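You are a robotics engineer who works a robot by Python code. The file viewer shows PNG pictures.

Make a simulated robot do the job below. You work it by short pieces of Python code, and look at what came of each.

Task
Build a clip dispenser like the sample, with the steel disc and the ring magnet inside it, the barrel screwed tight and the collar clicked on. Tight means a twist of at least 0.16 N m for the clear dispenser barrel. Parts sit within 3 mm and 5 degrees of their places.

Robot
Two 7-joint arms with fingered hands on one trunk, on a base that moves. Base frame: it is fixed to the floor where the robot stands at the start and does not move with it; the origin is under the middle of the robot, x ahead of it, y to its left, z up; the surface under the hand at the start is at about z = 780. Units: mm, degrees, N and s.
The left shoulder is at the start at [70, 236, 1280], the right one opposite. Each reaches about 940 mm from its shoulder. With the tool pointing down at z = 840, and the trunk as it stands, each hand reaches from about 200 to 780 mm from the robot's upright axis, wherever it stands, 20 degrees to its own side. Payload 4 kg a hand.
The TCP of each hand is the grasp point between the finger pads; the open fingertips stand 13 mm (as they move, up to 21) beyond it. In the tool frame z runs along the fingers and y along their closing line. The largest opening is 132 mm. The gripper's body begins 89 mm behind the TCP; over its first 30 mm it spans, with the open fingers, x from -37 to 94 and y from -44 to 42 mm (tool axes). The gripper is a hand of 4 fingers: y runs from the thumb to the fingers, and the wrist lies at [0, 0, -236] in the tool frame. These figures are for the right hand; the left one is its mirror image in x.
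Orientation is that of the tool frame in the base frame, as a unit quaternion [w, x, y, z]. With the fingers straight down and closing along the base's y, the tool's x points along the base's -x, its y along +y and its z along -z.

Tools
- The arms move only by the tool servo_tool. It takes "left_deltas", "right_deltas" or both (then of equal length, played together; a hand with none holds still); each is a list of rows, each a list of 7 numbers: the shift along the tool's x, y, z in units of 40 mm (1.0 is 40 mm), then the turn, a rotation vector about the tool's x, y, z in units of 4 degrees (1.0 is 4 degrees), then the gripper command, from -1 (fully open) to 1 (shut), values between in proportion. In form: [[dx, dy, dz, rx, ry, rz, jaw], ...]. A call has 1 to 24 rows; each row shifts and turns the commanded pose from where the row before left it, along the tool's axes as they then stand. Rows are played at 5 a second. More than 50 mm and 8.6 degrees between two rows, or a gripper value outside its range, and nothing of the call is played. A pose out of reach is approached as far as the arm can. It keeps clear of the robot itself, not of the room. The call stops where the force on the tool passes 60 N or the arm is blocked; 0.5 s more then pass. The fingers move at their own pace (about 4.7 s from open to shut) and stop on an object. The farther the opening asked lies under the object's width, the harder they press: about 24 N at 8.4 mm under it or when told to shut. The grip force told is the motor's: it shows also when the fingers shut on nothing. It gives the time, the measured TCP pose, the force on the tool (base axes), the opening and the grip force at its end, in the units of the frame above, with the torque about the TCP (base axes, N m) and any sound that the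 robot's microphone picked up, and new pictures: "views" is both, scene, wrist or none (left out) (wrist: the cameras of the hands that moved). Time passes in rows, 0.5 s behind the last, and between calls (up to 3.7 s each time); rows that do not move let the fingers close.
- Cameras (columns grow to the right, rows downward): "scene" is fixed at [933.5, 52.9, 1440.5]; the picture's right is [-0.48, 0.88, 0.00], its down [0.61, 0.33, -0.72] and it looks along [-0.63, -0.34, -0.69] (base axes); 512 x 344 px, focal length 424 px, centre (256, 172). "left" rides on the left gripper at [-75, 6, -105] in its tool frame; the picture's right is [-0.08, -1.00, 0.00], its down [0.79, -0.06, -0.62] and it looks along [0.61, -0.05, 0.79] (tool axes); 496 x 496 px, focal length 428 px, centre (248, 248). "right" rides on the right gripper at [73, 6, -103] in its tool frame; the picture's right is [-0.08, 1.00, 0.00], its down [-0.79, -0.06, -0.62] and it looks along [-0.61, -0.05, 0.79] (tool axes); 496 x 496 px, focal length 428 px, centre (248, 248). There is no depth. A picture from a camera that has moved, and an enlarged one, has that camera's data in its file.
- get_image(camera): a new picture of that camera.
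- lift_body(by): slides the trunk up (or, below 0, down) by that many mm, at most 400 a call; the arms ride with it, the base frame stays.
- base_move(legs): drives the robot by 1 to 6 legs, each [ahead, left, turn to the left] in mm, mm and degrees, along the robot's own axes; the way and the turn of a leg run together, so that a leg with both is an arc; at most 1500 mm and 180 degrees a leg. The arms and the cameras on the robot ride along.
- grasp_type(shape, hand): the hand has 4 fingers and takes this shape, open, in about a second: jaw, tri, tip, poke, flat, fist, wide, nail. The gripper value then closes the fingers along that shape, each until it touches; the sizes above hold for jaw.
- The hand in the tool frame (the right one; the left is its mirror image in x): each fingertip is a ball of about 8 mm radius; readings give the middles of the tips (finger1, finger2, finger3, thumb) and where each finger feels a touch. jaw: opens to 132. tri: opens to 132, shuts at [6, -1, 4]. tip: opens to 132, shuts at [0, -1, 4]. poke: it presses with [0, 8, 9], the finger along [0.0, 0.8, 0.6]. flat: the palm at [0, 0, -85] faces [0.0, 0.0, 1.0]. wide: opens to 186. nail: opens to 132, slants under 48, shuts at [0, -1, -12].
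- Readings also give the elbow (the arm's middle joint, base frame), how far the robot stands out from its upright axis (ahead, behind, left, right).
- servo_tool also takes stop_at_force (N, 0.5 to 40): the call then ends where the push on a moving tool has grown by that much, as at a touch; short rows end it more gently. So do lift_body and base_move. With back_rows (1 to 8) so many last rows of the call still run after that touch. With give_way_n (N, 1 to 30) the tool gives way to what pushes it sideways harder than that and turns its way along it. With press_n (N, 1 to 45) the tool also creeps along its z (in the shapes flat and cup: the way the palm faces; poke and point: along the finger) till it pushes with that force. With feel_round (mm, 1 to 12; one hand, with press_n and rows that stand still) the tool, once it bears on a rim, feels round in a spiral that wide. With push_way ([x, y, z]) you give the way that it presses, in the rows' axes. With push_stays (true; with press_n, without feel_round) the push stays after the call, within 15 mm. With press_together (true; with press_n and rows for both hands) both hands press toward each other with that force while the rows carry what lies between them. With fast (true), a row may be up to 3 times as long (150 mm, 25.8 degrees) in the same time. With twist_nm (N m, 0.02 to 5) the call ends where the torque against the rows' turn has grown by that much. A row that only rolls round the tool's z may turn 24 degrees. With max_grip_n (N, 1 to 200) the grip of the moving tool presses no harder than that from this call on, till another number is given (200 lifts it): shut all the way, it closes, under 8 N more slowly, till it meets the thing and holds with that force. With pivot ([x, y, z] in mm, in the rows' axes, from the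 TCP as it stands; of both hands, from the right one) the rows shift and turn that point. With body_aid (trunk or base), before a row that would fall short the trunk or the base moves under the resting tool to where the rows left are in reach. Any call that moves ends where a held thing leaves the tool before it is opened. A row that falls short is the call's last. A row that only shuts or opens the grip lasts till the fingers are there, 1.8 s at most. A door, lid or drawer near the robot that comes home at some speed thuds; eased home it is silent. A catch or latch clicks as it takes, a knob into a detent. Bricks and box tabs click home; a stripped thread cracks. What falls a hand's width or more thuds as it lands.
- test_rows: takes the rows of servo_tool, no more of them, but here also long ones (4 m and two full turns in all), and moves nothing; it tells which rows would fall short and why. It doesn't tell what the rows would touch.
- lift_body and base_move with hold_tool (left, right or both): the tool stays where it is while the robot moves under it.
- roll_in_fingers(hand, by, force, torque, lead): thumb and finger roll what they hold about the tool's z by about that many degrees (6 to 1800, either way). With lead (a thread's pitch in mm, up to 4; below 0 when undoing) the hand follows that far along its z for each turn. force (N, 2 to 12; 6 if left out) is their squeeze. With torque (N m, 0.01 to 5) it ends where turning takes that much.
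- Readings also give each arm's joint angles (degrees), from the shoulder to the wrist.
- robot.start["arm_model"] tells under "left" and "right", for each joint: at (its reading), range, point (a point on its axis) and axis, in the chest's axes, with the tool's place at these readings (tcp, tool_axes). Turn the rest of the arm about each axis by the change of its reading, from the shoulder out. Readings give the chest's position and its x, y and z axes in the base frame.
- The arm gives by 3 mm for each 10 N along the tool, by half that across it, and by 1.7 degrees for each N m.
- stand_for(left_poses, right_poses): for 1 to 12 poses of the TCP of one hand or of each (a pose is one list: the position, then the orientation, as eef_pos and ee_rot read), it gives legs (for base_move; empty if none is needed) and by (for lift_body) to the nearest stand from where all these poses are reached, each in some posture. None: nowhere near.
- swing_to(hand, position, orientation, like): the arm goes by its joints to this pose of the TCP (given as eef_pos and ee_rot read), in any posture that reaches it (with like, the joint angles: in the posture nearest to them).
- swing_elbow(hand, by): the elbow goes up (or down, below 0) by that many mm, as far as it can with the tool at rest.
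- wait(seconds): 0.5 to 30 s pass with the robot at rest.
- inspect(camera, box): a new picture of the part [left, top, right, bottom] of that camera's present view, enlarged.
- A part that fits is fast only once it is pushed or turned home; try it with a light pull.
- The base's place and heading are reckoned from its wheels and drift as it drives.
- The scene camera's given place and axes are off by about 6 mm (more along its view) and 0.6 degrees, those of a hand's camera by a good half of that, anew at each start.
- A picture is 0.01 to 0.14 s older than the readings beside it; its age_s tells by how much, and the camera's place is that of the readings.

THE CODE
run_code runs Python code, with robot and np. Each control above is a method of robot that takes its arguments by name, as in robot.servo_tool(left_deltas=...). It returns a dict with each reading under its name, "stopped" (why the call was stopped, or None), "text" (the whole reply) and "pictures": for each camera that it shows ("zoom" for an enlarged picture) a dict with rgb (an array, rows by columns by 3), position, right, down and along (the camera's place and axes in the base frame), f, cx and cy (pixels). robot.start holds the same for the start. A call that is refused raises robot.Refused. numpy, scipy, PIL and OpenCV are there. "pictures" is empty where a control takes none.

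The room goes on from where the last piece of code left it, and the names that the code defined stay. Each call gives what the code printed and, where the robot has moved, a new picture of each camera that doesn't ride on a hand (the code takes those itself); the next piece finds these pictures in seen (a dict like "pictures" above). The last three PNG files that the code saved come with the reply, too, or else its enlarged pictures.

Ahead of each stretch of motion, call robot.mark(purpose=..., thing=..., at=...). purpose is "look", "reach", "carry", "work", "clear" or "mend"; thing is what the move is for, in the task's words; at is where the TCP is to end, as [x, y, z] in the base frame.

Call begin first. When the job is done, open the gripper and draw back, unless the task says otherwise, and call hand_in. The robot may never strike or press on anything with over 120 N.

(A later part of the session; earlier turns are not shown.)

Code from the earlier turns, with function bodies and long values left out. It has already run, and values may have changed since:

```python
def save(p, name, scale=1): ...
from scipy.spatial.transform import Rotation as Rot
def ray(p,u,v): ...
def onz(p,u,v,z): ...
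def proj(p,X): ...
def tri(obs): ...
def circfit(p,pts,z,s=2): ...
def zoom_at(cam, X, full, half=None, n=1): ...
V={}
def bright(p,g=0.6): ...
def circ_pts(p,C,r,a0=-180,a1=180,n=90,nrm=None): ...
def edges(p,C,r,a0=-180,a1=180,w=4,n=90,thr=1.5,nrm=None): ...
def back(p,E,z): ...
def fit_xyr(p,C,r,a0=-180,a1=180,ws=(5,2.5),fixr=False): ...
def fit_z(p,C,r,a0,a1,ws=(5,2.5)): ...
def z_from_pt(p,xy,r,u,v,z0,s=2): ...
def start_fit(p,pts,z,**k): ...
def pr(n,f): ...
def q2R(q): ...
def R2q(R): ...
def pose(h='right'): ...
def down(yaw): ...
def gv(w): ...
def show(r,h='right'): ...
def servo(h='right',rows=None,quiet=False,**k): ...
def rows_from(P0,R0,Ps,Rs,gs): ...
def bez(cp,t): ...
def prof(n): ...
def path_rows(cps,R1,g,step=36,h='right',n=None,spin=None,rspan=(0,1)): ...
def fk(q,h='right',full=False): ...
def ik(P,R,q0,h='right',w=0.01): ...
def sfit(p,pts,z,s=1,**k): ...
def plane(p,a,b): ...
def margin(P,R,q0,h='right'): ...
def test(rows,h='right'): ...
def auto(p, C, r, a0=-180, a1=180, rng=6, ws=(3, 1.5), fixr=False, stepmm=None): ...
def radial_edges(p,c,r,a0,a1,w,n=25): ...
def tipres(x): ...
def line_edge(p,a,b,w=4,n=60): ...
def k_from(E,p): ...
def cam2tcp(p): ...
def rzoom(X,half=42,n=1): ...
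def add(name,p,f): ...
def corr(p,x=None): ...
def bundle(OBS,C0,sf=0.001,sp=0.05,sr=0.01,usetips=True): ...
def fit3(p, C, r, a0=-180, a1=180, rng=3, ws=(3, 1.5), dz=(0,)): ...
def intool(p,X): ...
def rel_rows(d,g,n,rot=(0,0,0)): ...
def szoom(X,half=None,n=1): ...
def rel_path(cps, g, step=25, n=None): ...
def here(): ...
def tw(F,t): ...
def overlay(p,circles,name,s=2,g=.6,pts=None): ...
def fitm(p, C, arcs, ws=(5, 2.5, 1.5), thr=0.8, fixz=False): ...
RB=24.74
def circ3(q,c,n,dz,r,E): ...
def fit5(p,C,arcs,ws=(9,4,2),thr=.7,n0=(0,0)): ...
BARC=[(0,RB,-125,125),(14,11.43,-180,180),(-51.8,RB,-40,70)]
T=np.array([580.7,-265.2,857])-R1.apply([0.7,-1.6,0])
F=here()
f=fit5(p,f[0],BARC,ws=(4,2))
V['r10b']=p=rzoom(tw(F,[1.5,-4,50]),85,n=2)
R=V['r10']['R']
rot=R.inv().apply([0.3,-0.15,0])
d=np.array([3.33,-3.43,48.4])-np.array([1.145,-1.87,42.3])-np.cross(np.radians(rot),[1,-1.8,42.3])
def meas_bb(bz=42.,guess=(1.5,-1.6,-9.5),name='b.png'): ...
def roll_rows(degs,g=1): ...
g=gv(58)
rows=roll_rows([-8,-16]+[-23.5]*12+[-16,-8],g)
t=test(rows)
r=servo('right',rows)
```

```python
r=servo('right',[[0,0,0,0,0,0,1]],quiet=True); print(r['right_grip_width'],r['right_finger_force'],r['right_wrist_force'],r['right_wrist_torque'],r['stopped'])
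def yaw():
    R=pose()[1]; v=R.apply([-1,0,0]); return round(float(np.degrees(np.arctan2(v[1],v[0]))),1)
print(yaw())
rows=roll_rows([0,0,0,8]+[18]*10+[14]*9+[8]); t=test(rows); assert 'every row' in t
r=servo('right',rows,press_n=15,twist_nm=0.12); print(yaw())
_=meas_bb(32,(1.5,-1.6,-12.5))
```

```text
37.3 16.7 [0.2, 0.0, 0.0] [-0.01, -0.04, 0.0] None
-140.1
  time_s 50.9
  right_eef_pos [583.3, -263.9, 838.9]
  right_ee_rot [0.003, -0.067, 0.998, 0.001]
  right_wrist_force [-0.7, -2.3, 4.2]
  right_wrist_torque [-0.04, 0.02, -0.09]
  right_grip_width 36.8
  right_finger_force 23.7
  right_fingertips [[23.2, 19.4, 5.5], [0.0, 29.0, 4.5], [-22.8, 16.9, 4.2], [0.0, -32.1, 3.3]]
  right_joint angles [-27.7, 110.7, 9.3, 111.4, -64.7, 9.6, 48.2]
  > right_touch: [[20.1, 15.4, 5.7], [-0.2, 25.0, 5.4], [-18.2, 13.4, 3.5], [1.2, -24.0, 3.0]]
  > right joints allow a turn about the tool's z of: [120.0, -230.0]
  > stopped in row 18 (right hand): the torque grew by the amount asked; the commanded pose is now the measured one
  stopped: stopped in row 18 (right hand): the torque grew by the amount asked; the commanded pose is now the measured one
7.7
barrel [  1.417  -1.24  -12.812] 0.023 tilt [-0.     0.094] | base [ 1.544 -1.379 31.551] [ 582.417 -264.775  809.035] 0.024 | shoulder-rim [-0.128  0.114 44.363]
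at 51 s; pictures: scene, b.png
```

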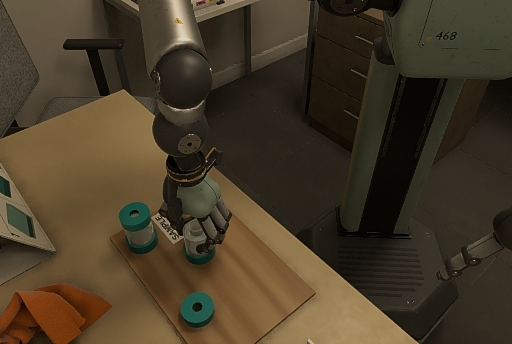

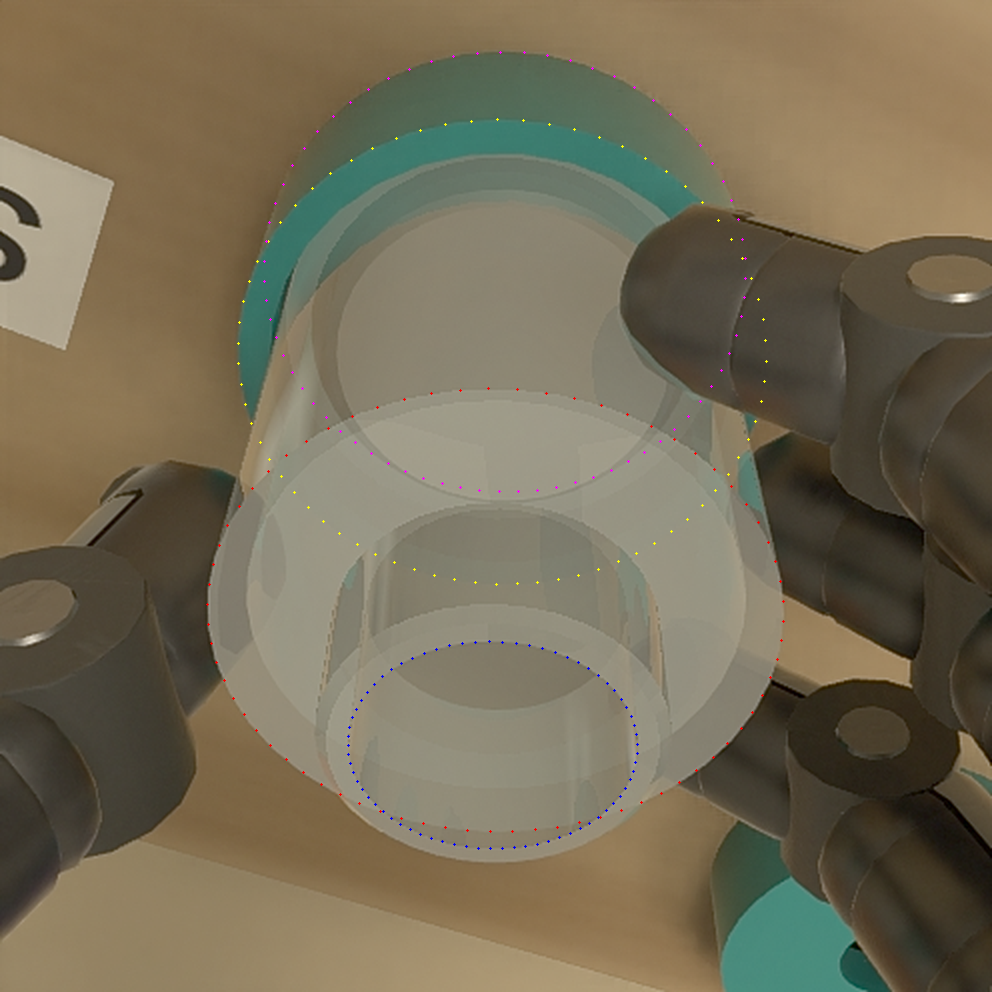

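```python
r=servo('right',roll_rows([0,0,0]+[1.25]*4),press_n=22,twist_nm=0.32); print(yaw())
```

```text
time_s 52.8
  right_eef_pos [585.5, -263.6, 840.3]
  right_ee_rot [0.003, -0.043, 0.999, -0.002]
  right_wrist_force [-1.4, -1.3, 4.7]
  right_wrist_torque [-0.05, 0.1, 0.03]
  right_grip_width 36.8
  right_finger_force 24.4
  right_fingertips [[23.2, 19.4, 5.5], [0.0, 29.0, 4.5], [-22.7, 15.8, 4.1], [0.0, -32.1, 3.3]]
  right_joint angles [-28.6, 111.1, 10.0, 111.2, -64.6, 9.6, 51.2]
  > right_touch: [[20.3, 15.3, 4.9], [-0.8, 23.9, 5.7], [-19.2, 12.8, 4.4], [1.1, -25.1, 3.6]]
  > right joints allow a turn about the tool's z of: [120.0, -240.0]
  > stopped in row 7 (right hand): the torque grew by the amount asked; the commanded pose is now the measured one
  stopped: stopped in row 7 (right hand): the torque grew by the amount asked; the commanded pose is now the measured one
4.9
at 53 s; pictures: scene
```

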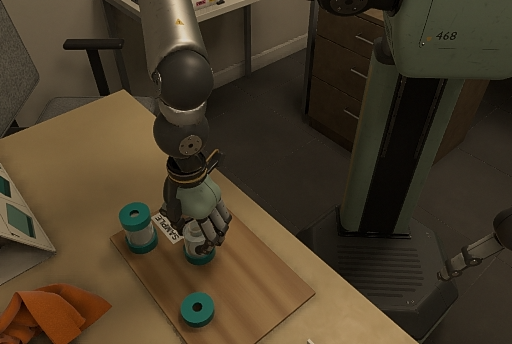

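```python
r=servo('right',roll_rows([0,0,0]+[0.75]*3+[0,0]),press_n=22,twist_nm=0.3); print(yaw())
```

```text
time_s 55.0
  right_eef_pos [584.7, -262.5, 840.0]
  right_ee_rot [0.006, -0.025, 1.0, -0.003]
  right_wrist_force [-1.6, -1.1, 20.2]
  right_wrist_torque [-0.05, 0.1, 0.17]
  right_grip_width 37.2
  right_finger_force 23.7
  right_fingertips [[23.6, 18.8, 5.2], [0.0, 29.0, 4.5], [-22.7, 15.8, 4.1], [0.0, -32.1, 3.3]]
  right_joint angles [-29.6, 111.2, 10.5, 110.9, -64.1, 9.1, 53.2]
  > left_mean force: [-0.14, 0.07, 0.04]
  > right_mean force: [-2.91, -1.4, 21.72]
  > right_touch: [[19.7, 15.3, 4.3], [-0.7, 22.6, 4.7], [-18.3, 13.2, 3.8], [0.1, -25.7, 3.9]]
  > right joints allow a turn about the tool's z of: [120.0, -240.0]
  stopped: None
2.9
at 55 s; pictures: scene
```

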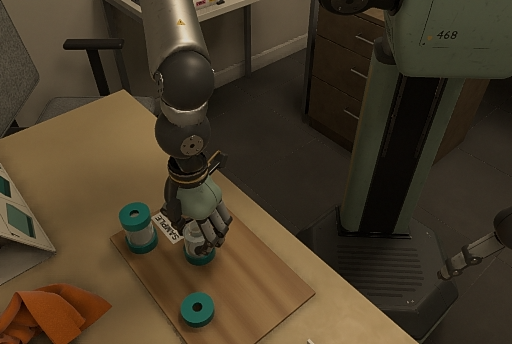

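```python
r=servo('right',roll_rows([0.7]*3),press_n=24,twist_nm=0.2); print(yaw())
_=meas_bb(31,(1.5,-1.4,-13.5))
```

```text
time_s 55.8
  right_eef_pos [584.9, -262.4, 839.7]
  right_ee_rot [0.007, -0.011, 1.0, -0.002]
  right_wrist_force [-2.5, -1.6, 25.1]
  right_wrist_torque [-0.1, 0.1, 0.35]
  right_grip_width 37.6
  right_finger_force 24.3
  right_fingertips [[23.7, 19.4, 4.4], [-0.4, 28.7, 3.8], [-22.7, 15.8, 4.1], [0.0, -32.1, 3.3]]
  right_joint angles [-29.7, 111.0, 10.7, 110.8, -64.1, 9.1, 54.6]
  > right_touch: [[20.3, 15.2, 4.3], [-1.9, 23.7, 5.0], [-19.4, 13.1, 3.7], [1.2, -24.8, 3.1]]
  > right joints allow a turn about the tool's z of: [120.0, -240.0]
  stopped: None
1.3
barrel [  1.363  -1.784 -14.212] 0.026 tilt [-0.097  0.029] | base [ 1.784 -1.728 30.386] [ 583.555 -262.661  809.276] 0.024 | shoulder-rim [-0.28   0.089 44.599]
at 56 s; pictures: scene, b.png
```

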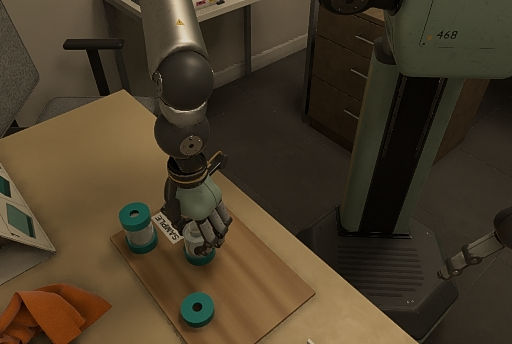

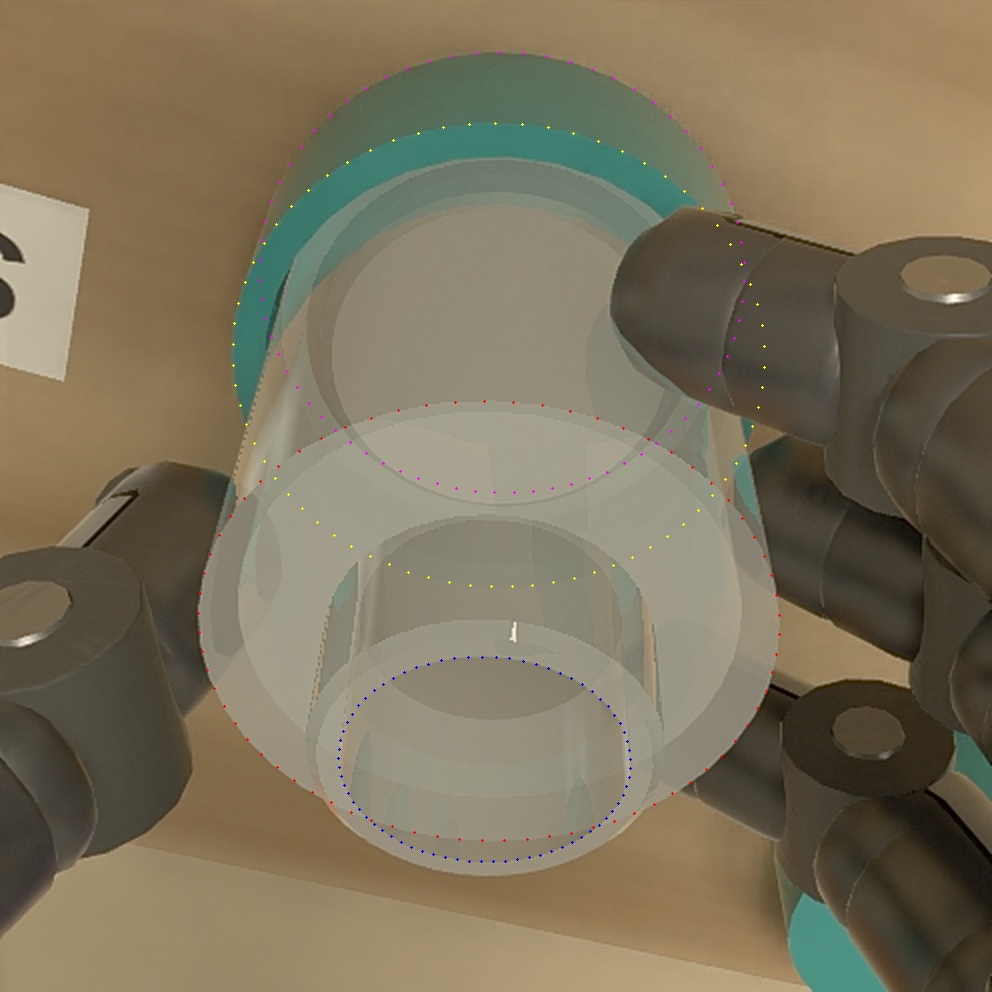

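```python
def hand_pts(w):
    y=w/2+8; pts=[]
    for x,sg in ((23,1),(0,1),(-23,1),(0,-1)):
        ch=np.array([[x,sg*y,4.5],[x,sg*(y+16),-12],[x,sg*(y+24),-42],[x,sg*38,-85]])
        for a,b,r0,r1 in zip(ch[:-1],ch[1:],(8.5,11,12),(11,12,12)):
            for t in np.linspace(0,1,4): pts.append([*(a+(b-a)*t),r0+(r1-r0)*t])
    return np.array(pts)
def clearance(rows,w,cyls,extra=None):
    P,R=pose(); H=hand_pts(w); 
    if extra is not None: H=np.vstack([H,extra])
    out={k:[] for k in cyls}
    for row in rows:
        P=P+R.apply(np.array(row[:3])*40); R=R*Rot.from_rotvec(np.radians(np.array(row[3:6])*4))
        X=P+R.apply(H[:,:3])
        for k,(cx,cy,zt,rr) in cyls.items():
            dr=np.maximum(np.hypot(X[:,0]-cx,X[:,1]-cy)-rr,0); dz=np.maximum(X[:,2]-zt,0)
            out[k].append(int((np.hypot(dr,dz)-H[:,3]).min()))
    return out
robot.mark(purpose='clear',thing='clear dispenser barrel',at=[584,-263,885])
g=gv(60)
r=servo('right',[[0,0,-7/40,0,0,0,gv(44)],[0,0,0,0,0,0,g]])
assert r['right_grip_width']>54
sh,rim,_=meas_bb(32,(1.5,-1.4,-12.5))
CY=dict(barrel=[583.8,-262,853.6,24.8],neck=[583.8,-262,867.6,14.2],base=[583.8,-262,809,29],sample=[615,-373.5,871.3,27.5])
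P,R=pose(); Rr=down(25)*Rot.from_euler('x',-2,degrees=True)
rows=path_rows([[P[0],P[1],905],[P[0],P[1],915],[524.8,-341.5,935],[524.8,-341.5,880],[524.8,-341.5,832]],Rr,gv(60),step=25); t=test(rows); print(len(rows),t); assert 'every row' in t
c=clearance(rows,60,CY); print(c); assert min(min(v) for v in c.values())>=3
robot.mark(purpose='reach',thing='ring magnet',at=[525,-341,802])
r=servo('right',rows)
F=here(); save(bright(F),'a.png',2)
V['r11']=p=rzoom([524.8,-342,796],75)
RR=21.96
f=fit3(p,[524.8,-343,797.8],RR,rng=3);pr('ring',f);rt_=intool(p,f[0]);print(rt_)
pr('in',fit_xyr(corr(p),f[0],14.87)); pr('bottom',fit_z(corr(p),f[0]-[0,0,8.9],RR,-60,60))
```

```text
time_s 57.4
  right_eef_pos [583.9, -263.8, 835.8]
  right_ee_rot [0.005, -0.002, 1.0, -0.002]
  right_wrist_force [-0.2, 1.0, -0.4]
  right_wrist_torque [0.01, 0.02, -0.01]
  right_grip_width 61.3
  right_finger_force 0.0
  right_fingertips [[22.7, 38.1, 4.1], [-1.1, 38.6, 5.5], [-23.1, 37.5, 5.4], [0.1, -41.0, 2.8]]
  right_joint angles [-29.1, 110.5, 10.3, 111.3, -64.5, 8.7, 55.7]
  > right joints allow a turn about the tool's z of: [120.0, -240.0]
  stopped: None
barrel [ -2.387  -3.059 -10.432] 0.094 tilt [-0.316 -0.512] | base [ 0.812 -0.515 26.972] [ 583.451 -262.94   809.474] 0.025 | shoulder-rim [ 2.884 -2.475 37.435]
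11 every row is in reach
right fingertips at the last pose, as now bent (base frame): [[489.0, -316.0, 828.0], [509.0, -306.0, 828.0], [530.0, -297.0, 828.0], [543.0, -378.0, 828.0]]
{'barrel': [2, 2, 16, 33, 42, 41, 34, 28, 27, 27, 28], 'neck': [13, 13, 12, 22, 28, 28, 29, 33, 35, 38, 39], 'base': [22, 37, 59, 78, 87, 85, 76, 61, 45, 36, 32], 'sample': [19, 22, 27, 36, 39, 38, 37, 34, 32, 30, 28]}
Traceback (most recent call last):
  File "code36", line 28, in <module>
    c=clearance(rows,60,CY); print(c); assert min(min(v) for v in c.values())>=3
                                              ^^^^^^^^^^^^^^^^^^^^^^^^^^^^^^^^^^
AssertionError
at 57 s; pictures: scene, b.png
```

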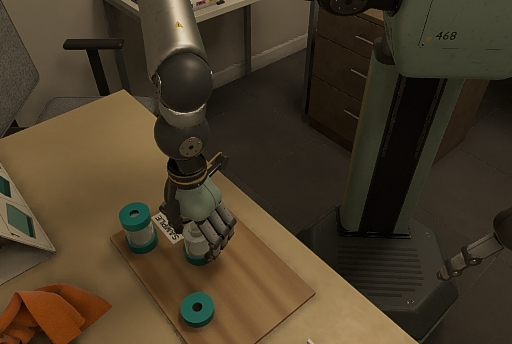

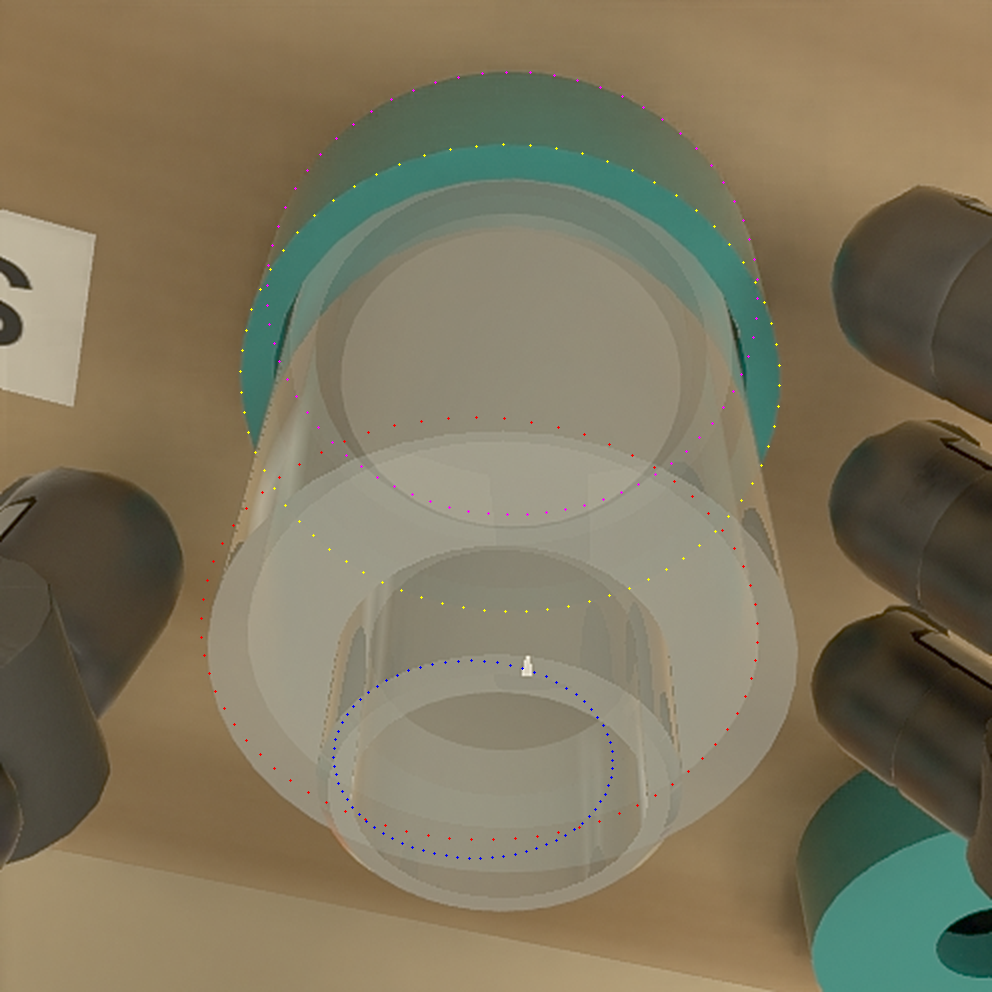

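```python
sh,rim,_=meas_bb(27,(.6,-.6,-17.5))
P,R=pose(); CY['barrel'][:2]=CY['neck'][:2]=CY['base'][:2]=[584,-263]
rows=path_rows([[P[0],P[1],905],[P[0],P[1],915],[524.8,-341.5,935],[524.8,-341.5,880],[524.8,-341.5,832]],Rr,gv(60),step=22); t=test(rows); print(len(rows),t); assert 'every row' in t
c=clearance(rows,60,CY); print(c); assert min(min(v) for v in c.values())>=3
robot.mark(purpose='reach',thing='ring magnet',at=[525,-341,802])
r=servo('right',rows)
F=here(); save(bright(F),'a.png',2)
V['r11']=p=rzoom([524.8,-342,796],75)
RR=21.96
f=fit3(p,[524.8,-343,797.8],RR,rng=3);pr('ring',f);rt_=intool(p,f[0]);print(rt_)
pr('in',fit_xyr(corr(p),f[0],14.87)); pr('bottom',fit_z(corr(p),f[0]-[0,0,8.9],RR,-60,60))
overlay(p,[(f[0],RR),(f[0],14.87)],'b.png')
```

```text
barrel [  0.437  -0.662 -17.266] 0.021 tilt [ 0.045 -0.088] | base [ 0.798 -0.525 27.003] [ 583.465 -262.95   809.443] 0.025 | shoulder-rim [-0.026 -0.072 44.271]
12 every row is in reach
right fingertips at the last pose, as now bent (base frame): [[489.0, -316.0, 828.0], [509.0, -305.0, 828.0], [530.0, -297.0, 828.0], [543.0, -378.0, 828.0]]
{'barrel': [3, 3, 13, 29, 40, 43, 38, 32, 27, 26, 27, 28], 'neck': [14, 14, 13, 19, 26, 29, 28, 30, 33, 36, 38, 39], 'base': [21, 35, 55, 73, 84, 87, 82, 72, 58, 43, 35, 32], 'sample': [19, 22, 26, 34, 39, 39, 38, 36, 34, 32, 30, 28]}
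  time_s 60.2
  right_eef_pos [524.3, -342.3, 831.6]
  right_ee_rot [-0.006, -0.218, 0.976, 0.02]
  right_wrist_force [0.3, -0.3, 0.9]
  right_wrist_torque [0.02, 0.0, 0.02]
  right_grip_width 61.0
  right_finger_force 0.2
  right_fingertips [[22.7, 38.1, 4.1], [0.6, 37.9, 4.4], [-23.1, 37.5, 5.4], [0.5, -39.9, 2.9]]
  right_joint angles [11.0, 111.4, -35.7, 116.8, -58.9, 10.6, 20.7]
  > right joints allow a turn about the tool's z of: [150.0, -200.0]
  stopped: None
ring [ 526.205 -342.048  798.077] 0.027 90
[-1.195 -1.593 33.977]
in [ 526.214 -342.046   14.901] 0.023 90
bottom 789.12 0.025 40
at 60 s; pictures: scene, a.png, b.png
```

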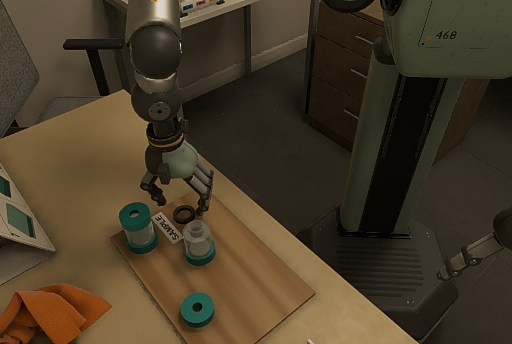

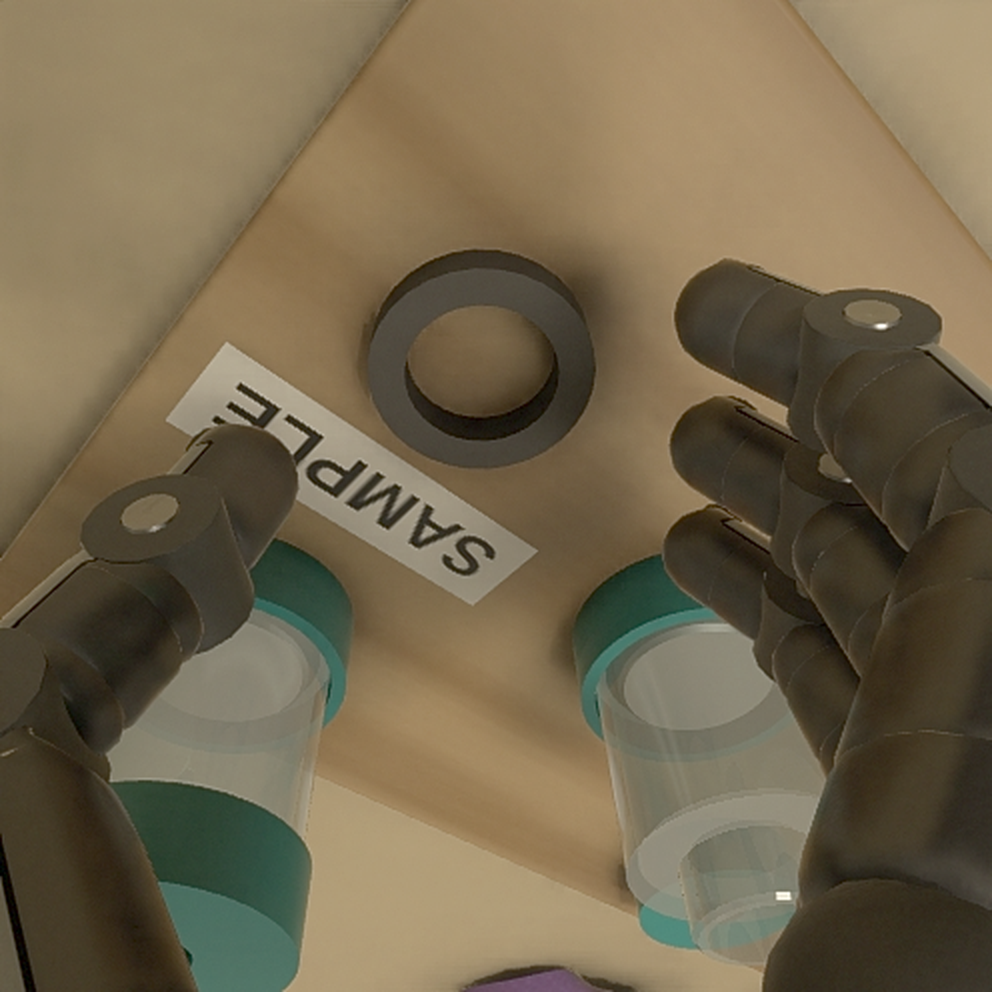

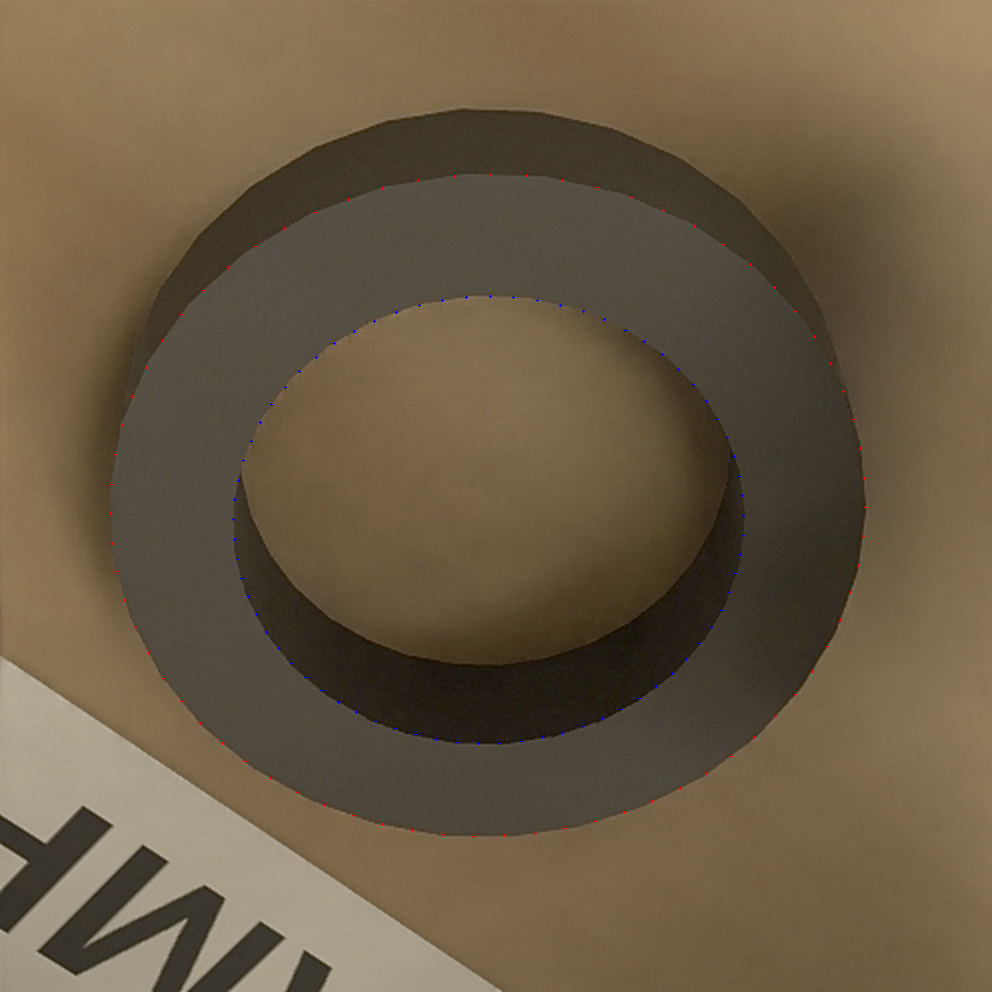

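```python
d=rt_-[0.9,-1.5,3.0]
rows=rel_rows(d,gv(52),5); t=test(rows); assert 'every row' in t
r=servo('right',rows,stop_at_force=5)
p=rzoom(pose()[0],90); f=fit3(p,tw(p,[.9,-1.5,3.3]),RR,rng=2);pr('ring',f);print(intool(p,f[0]))
```

```text
time_s 62.4
  right_eef_pos [525.6, -338.5, 803.0]
  right_ee_rot [-0.005, -0.217, 0.976, 0.019]
  right_wrist_force [-1.0, -0.8, 1.4]
  right_wrist_torque [0.0, -0.05, 0.0]
  right_grip_width 52.0
  right_finger_force 0.0
  right_fingertips [[22.9, 33.9, 4.5], [0.1, 33.7, 5.1], [-22.5, 34.2, 5.8], [-1.2, -34.9, 3.7]]
  right_joint angles [8.5, 107.6, -35.3, 115.1, -58.4, 7.1, 20.1]
  > right_touch: [-, -, -, [-1.0, -39.6, 14.6]]
  > right joints allow a turn about the tool's z of: [150.0, -200.0]
  > stopped in row 5 (right hand): the force on the tool changed by as much as was asked; the commanded pose now lies on the row's line, as far along as the tool got
  stopped: stopped in row 5 (right hand): the force on the tool changed by as much as was asked; the commanded pose now lies on the row's line, as far along as the tool got
ring [ 525.307 -341.057  796.981] 0.023 90
[ 1.506 -2.387  5.703]
at 62 s; pictures: scene, 203_zoom.png
```

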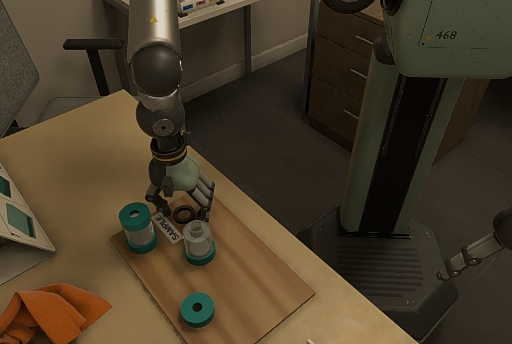

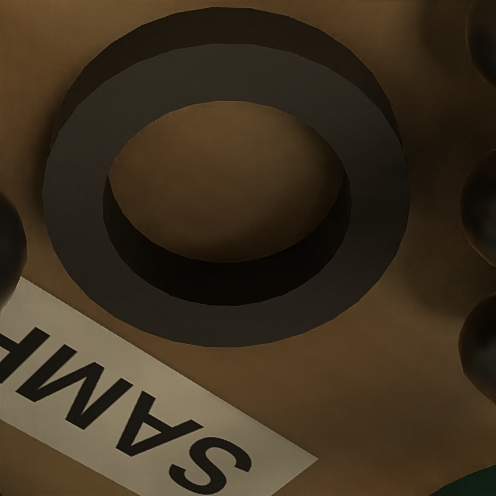

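```python
rows=[[0.4/40,-0.7/40,1.3/40,0,0,0,1]]+[[0,0,0,0,0,0,1]]*11
r=servo('right',rows,max_grip_n=6)
def meas_ring(g=(1,-1.6,5),name='b.png'):
    p=rzoom(pose()[0],120,n=2); f=fit3(p,tw(p,g),14.9,rng=2.5)
    f=fit5(p,f[0],[(0,14.9,-180,180),(0,RR,0,75),(0,RR,115,190),(-8.93,RR,5,60),(-8.93,14.9,125,235)],ws=(4,2))
    print('ring',intool(p,f[0]),f[0],f[2],f[3],'tilt',np.degrees(f[4][:2]))
    overlay(p,[(f[0],RR),(f[0],14.9)],name); return p,f
_=meas_ring()
save(bright(szoom([525,-341,800])),'a.png',2)
```

```text
time_s 64.8
  right_eef_pos [526.0, -340.2, 804.0]
  right_ee_rot [-0.005, -0.217, 0.976, 0.017]
  right_wrist_force [1.1, -1.3, 1.9]
  right_wrist_torque [-0.1, -0.07, -0.02]
  right_grip_width 32.1
  right_finger_force 5.6
  right_fingertips [[23.2, 14.9, 5.0], [0.2, 26.4, 5.1], [-23.0, 11.9, 5.3], [-0.2, -31.5, 2.7]]
  right_joint angles [8.5, 107.6, -35.4, 114.9, -58.3, 7.0, 19.9]
  > left_mean force: [-0.15, -0.15, -0.01]
  > right_mean force: [0.38, -1.28, 3.01]
  > right_touch: [[18.6, 11.0, 7.6], [1.3, 20.1, 7.0], [-18.1, 7.8, 7.1], [1.2, -26.4, 8.7]]
  > right joints allow a turn about the tool's z of: [150.0, -200.0]
  stopped: None
ring [ 1.884 -3.174  5.418] [ 526.019 -344.907  798.629] 0.024 [89, 18, 16, 13, 27] tilt [0.044 0.034]
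at 65 s; pictures: scene, b.png, a.png
```

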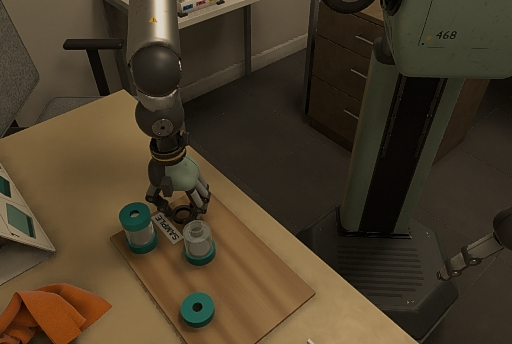

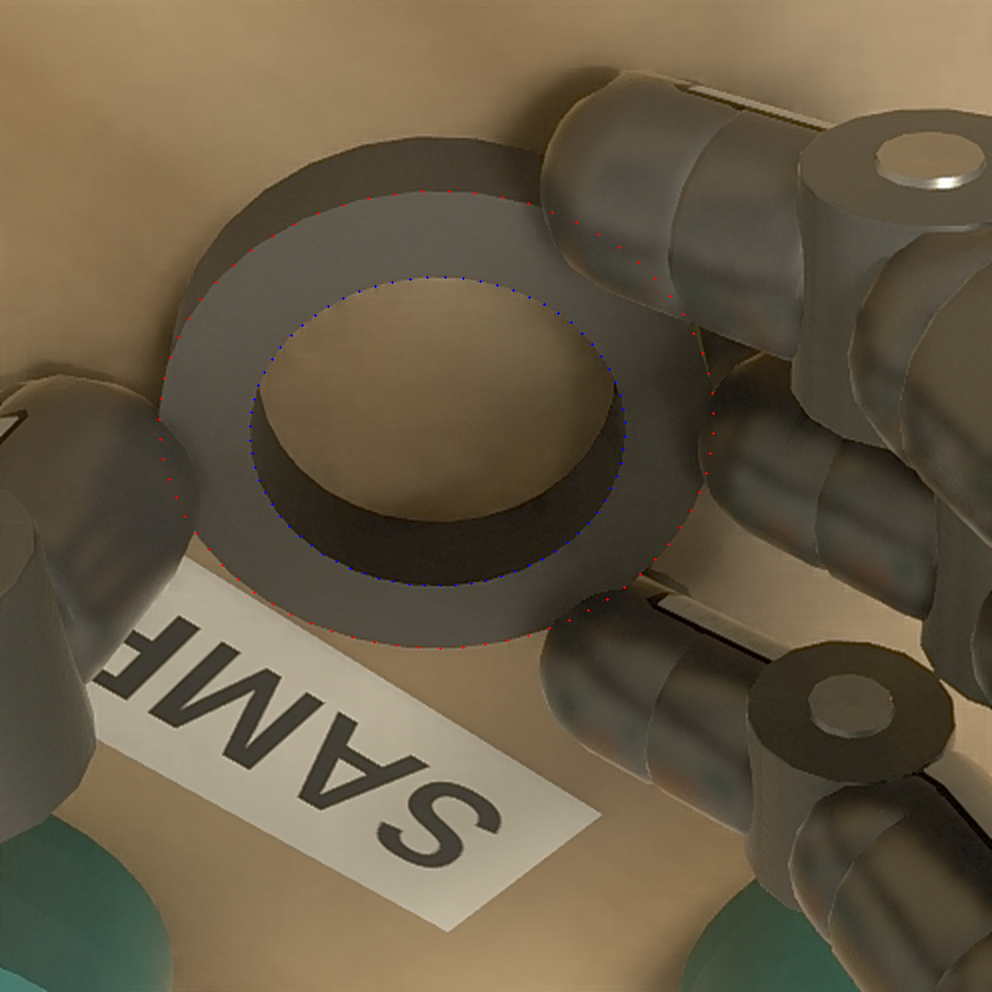

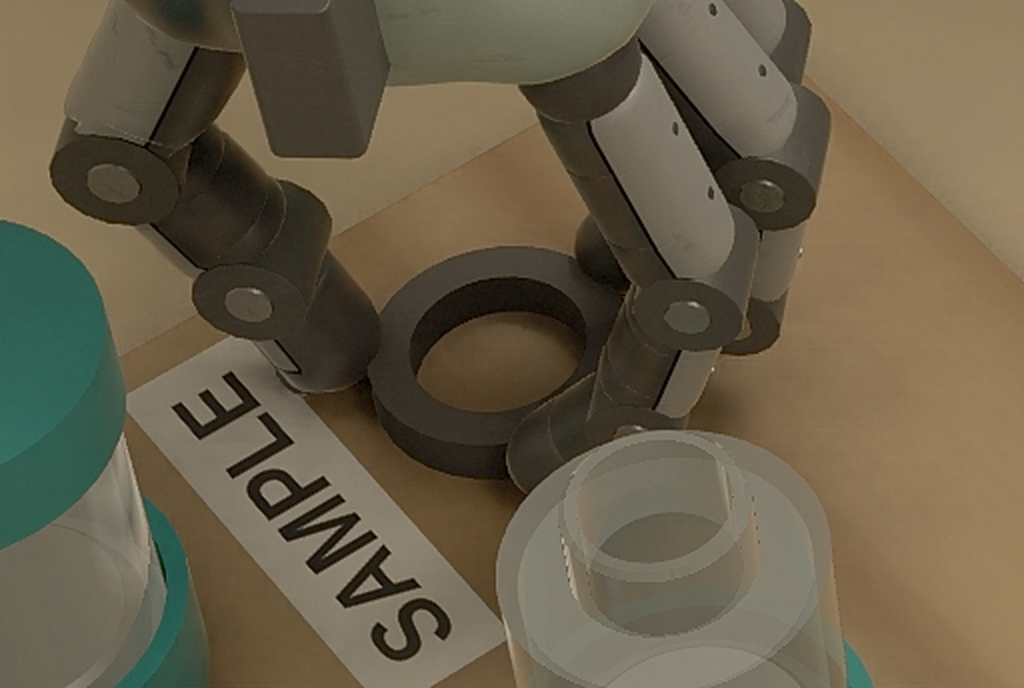

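```python
robot.mark(purpose='carry',thing='ring magnet',at=[584,-260,869])
P,R=pose()
r=servo('right',path_rows([P+[0,0,14]],None,1,step=7))
p,f=meas_ring((1.9,-3,5.6)); it=intool(p,f[0])
assert r['stopped'] is None and abs(it[2]-5.4)<1.0 and np.degrees(np.linalg.norm(f[4][:2]))<3
P,R=pose(); T=np.array([584.0,-262.7,867.7+5+8.9])-R.apply(it)
rows=path_rows([[P[0],P[1],900],[P[0]+5,P[1]+15,912],[T[0],T[1],905],T],None,1,step=20); t=test(rows); print(len(rows),t); assert 'every row' in t
ex=np.array([[it[0]+18*np.cos(a),it[1]+18*np.sin(a),10,6] for a in np.linspace(0,6.28,16)])
c=clearance(rows,40,CY,ex); print(c); assert min(min(v) for v in c.values())>=3
r=servo('right',rows)
p,f=meas_ring(it)
save(bright(szoom([584,-263,865])),'a.png',2)
```

```text
time_s 65.7
  right_eef_pos [526.4, -340.0, 816.1]
  right_ee_rot [-0.005, -0.218, 0.976, 0.02]
  right_wrist_force [-0.2, 0.2, -0.5]
  right_wrist_torque [-0.01, -0.01, -0.02]
  right_grip_width 28.7
  right_finger_force 4.6
  right_fingertips [[22.9, 14.2, 6.0], [0.1, 24.4, 4.2], [-23.0, 9.7, 4.2], [0.2, -27.8, 2.9]]
  right_joint angles [9.5, 109.0, -35.2, 115.6, -58.8, 8.6, 20.3]
  > right_touch: [[19.8, 12.6, 13.3], -, [-17.9, 7.0, 13.8], [2.1, -21.7, 4.8]]
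  > right joints allow a turn about the tool's z of: [150.0, -200.0]
  stopped: None
ring [ 0.453 -0.035  8.866] [ 526.448 -339.553  806.881] 0.092 [56, 13, 5, 1, 9] tilt [-1.242  0.828]
Traceback (most recent call last):
  File "code40", line 6, in <module>
    assert r['stopped'] is None and abs(it[2]-5.4)<1.0 and np.degrees(np.linalg.norm(f[4][:2]))<3
           ^^^^^^^^^^^^^^^^^^^^^^^^^^^^^^^^^^^^^^^^^^^^^^^^^^^^^^^^^^^^^^^^^^^^^^^^^^^^^^^^^^^^^^
AssertionError
at 66 s; pictures: scene, b.png
```

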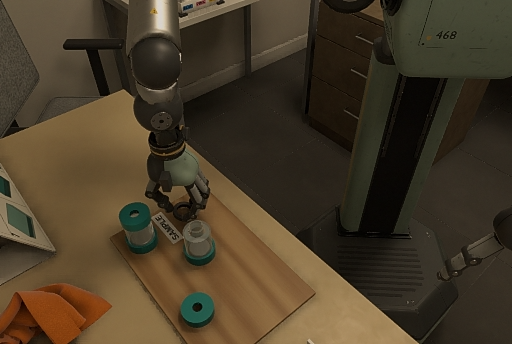

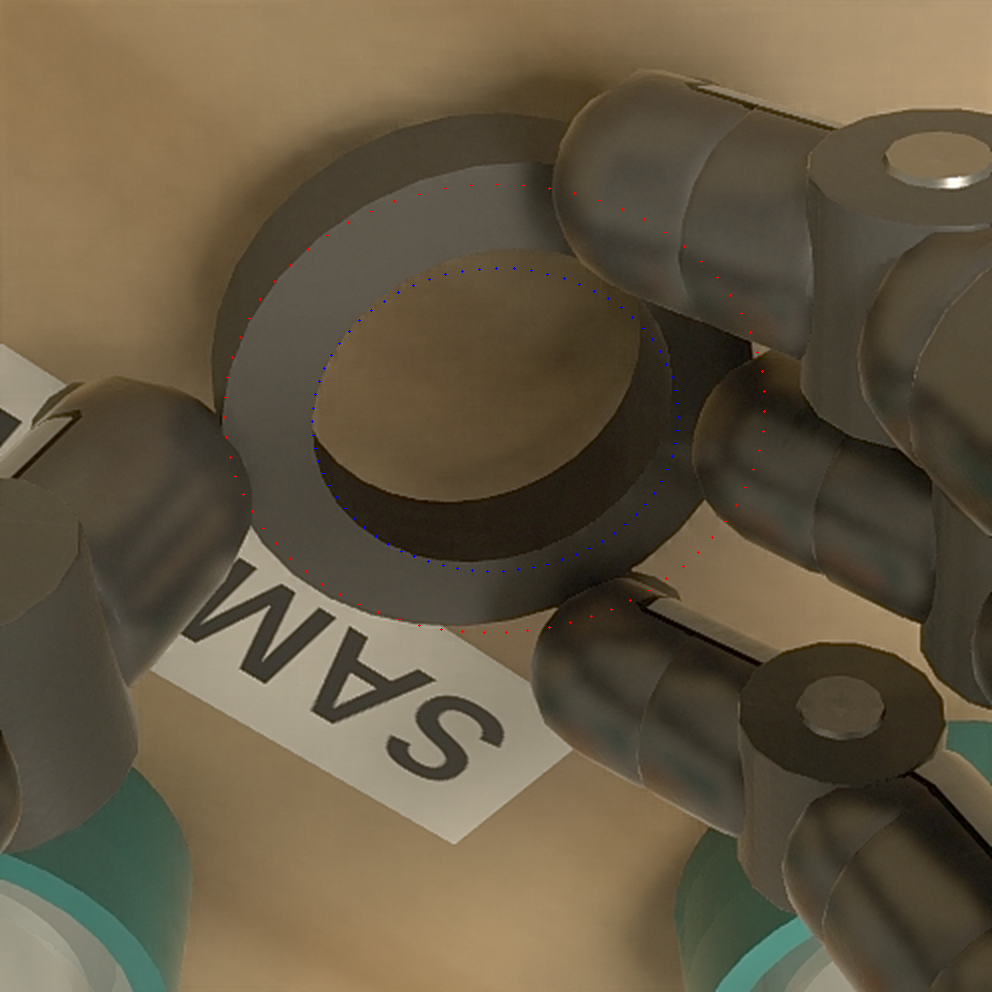

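```python
robot.mark(purpose='mend',thing='ring magnet',at=[526,-340,802])
P,R=pose()
rows=path_rows([P+[0,0,-5]],down(25),gv(56),n=4); rows[0][6]=1; rows+=[[0,0,0,0,0,0,gv(56)]]*2
r=servo('right',rows)
def meas_ring(g=(1,-1.6,5),name='b.png',rng=2.5):
    p=rzoom(pose()[0]-[0,0,g[2]],120,n=2); f=fit3(p,tw(p,g),14.9,rng=rng)
    f=fit5(p,f[0],[(0,14.9,-180,180),(0,RR,0,75),(0,RR,115,190),(-8.93,RR,5,60)],ws=(4,2))
    print('ring',intool(p,f[0]),f[0],f[2],f[3],'tilt',np.degrees(f[4][:2]),'tool z',p['R'].apply([0,0,1]))
    overlay(p,[(f[0],RR),(f[0],14.9)],name); return p,f
p,f=meas_ring((1,-1,pose()[0][2]-798),rng=5)
```

```text
time_s 67.4
  right_eef_pos [527.1, -340.6, 811.3]
  right_ee_rot [-0.001, -0.218, 0.976, -0.002]
  right_wrist_force [0.2, -0.1, 0.4]
  right_wrist_torque [0.01, 0.01, 0.03]
  right_grip_width 59.2
  right_finger_force 0.0
  right_fingertips [[23.1, 36.2, 4.9], [0.0, 38.3, 4.8], [-23.2, 36.3, 4.7], [0.1, -41.3, 3.8]]
  right_joint angles [8.2, 108.0, -33.6, 116.8, -60.2, 4.9, 21.8]
  > left_mean force: [0.05, -0.27, 0.15]
  > right_mean force: [-0.16, 0.01, -0.12]
  > right joints allow a turn about the tool's z of: [150.0, -200.0]
  stopped: None
ring [ 2.453 -2.02  13.044] [ 524.885 -342.662  798.407] 0.021 [89, 18, 18, 13] tilt [ 0.028 -0.143] tool z [ 0.001 -0.004 -1.   ]
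at 67 s; pictures: scene, b.png
```

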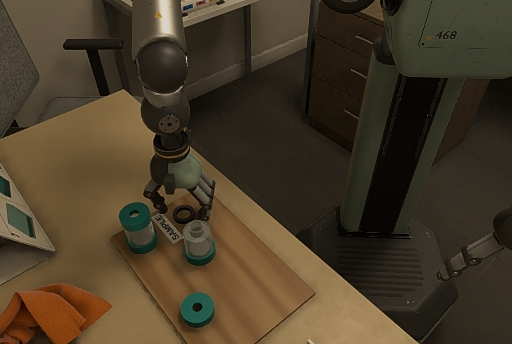

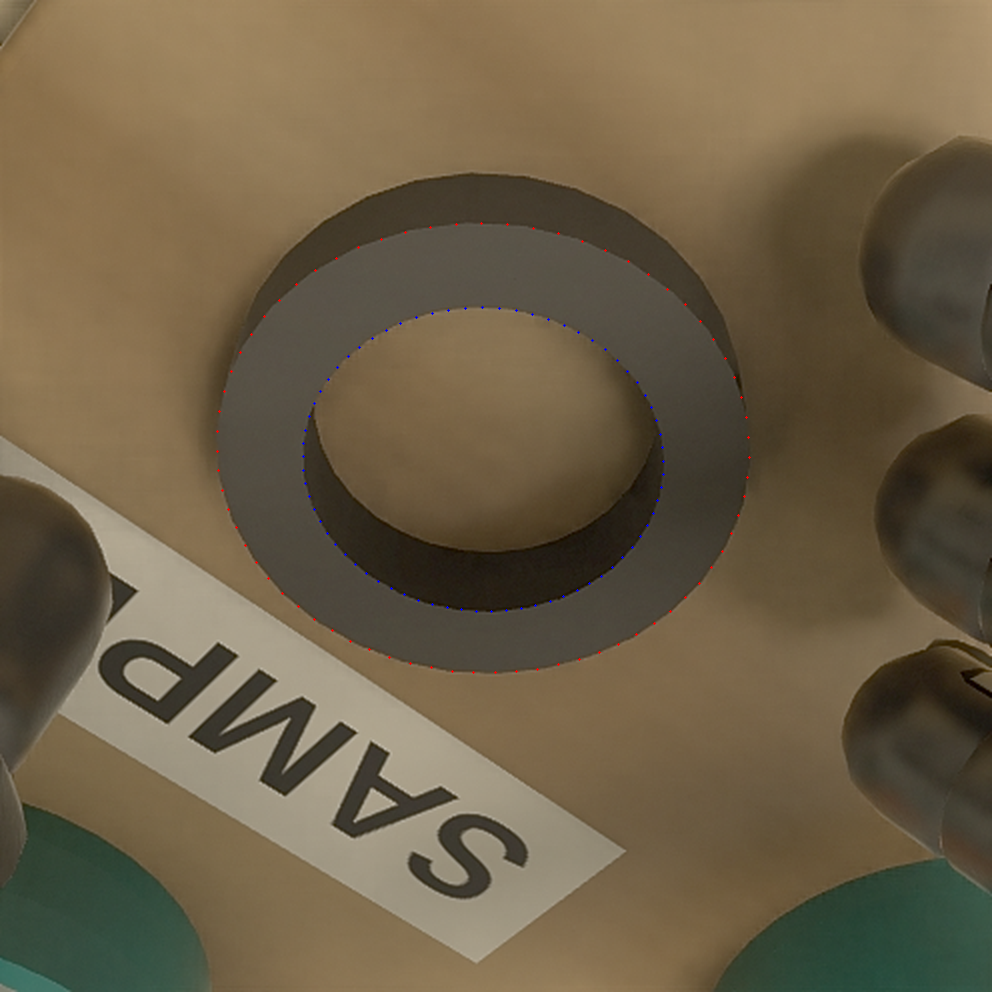

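```python
d=intool(p,f[0])-[0.9,-1.6,2.9]
r=servo('right',rel_rows(d,gv(49),5))
r=servo('right',[[0,0,0,0,0,0,1]]*12,max_grip_n=6)
p,f=meas_ring((1,-1.6,4.3))
```

```text
time_s 68.7
  right_eef_pos [526.0, -339.7, 801.8]
  right_ee_rot [-0.001, -0.218, 0.976, -0.002]
  right_wrist_force [0.2, 0.0, 4.5]
  right_wrist_torque [0.15, 0.05, 0.03]
  right_grip_width 49.0
  right_finger_force 0.1
  right_fingertips [[22.5, 32.4, 4.6], [0.4, 31.8, 5.6], [-23.3, 32.6, 4.7], [0.4, -34.1, 3.4]]
  right_joint angles [7.7, 107.1, -34.1, 116.3, -59.6, 4.0, 21.3]
  > right_touch: [[21.9, 31.4, 13.2], -, [-24.0, 31.9, 14.0], -]
  > right joints allow a turn about the tool's z of: [150.0, -200.0]
  stopped: None
  time_s 74.4
  right_eef_pos [527.0, -339.1, 802.4]
  right_ee_rot [-0.001, -0.218, 0.976, -0.001]
  right_wrist_force [-1.2, 1.6, 3.6]
  right_wrist_torque [0.05, 0.05, 0.02]
  right_grip_width 32.5
  right_finger_force 5.9
  right_fingertips [[22.7, 21.9, 4.9], [-0.1, 28.6, 5.0], [-23.5, 13.1, 5.0], [0.5, -27.7, 3.4]]
  right_joint angles [7.7, 107.0, -34.1, 116.3, -59.6, 4.0, 21.3]
  > left_mean force: [-0.04, -0.06, 0.18]
  > right_mean force: [-1.12, 2.05, 5.08]
  > right_touch: [[20.0, 17.1, 8.1], [0.4, 25.3, 8.0], [-17.6, 10.1, 4.8], [0.7, -19.4, 4.8]]
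  > right joints allow a turn about the tool's z of: [150.0, -200.0]
  stopped: None
ring [2.909 0.282 4.33 ] [ 524.217 -339.635  797.457] 0.024 [89, 18, 18, 13] tilt [-0.05  -0.018] tool z [ 0.001 -0.003 -1.   ]
at 74 s; pictures: scene, b.png
```

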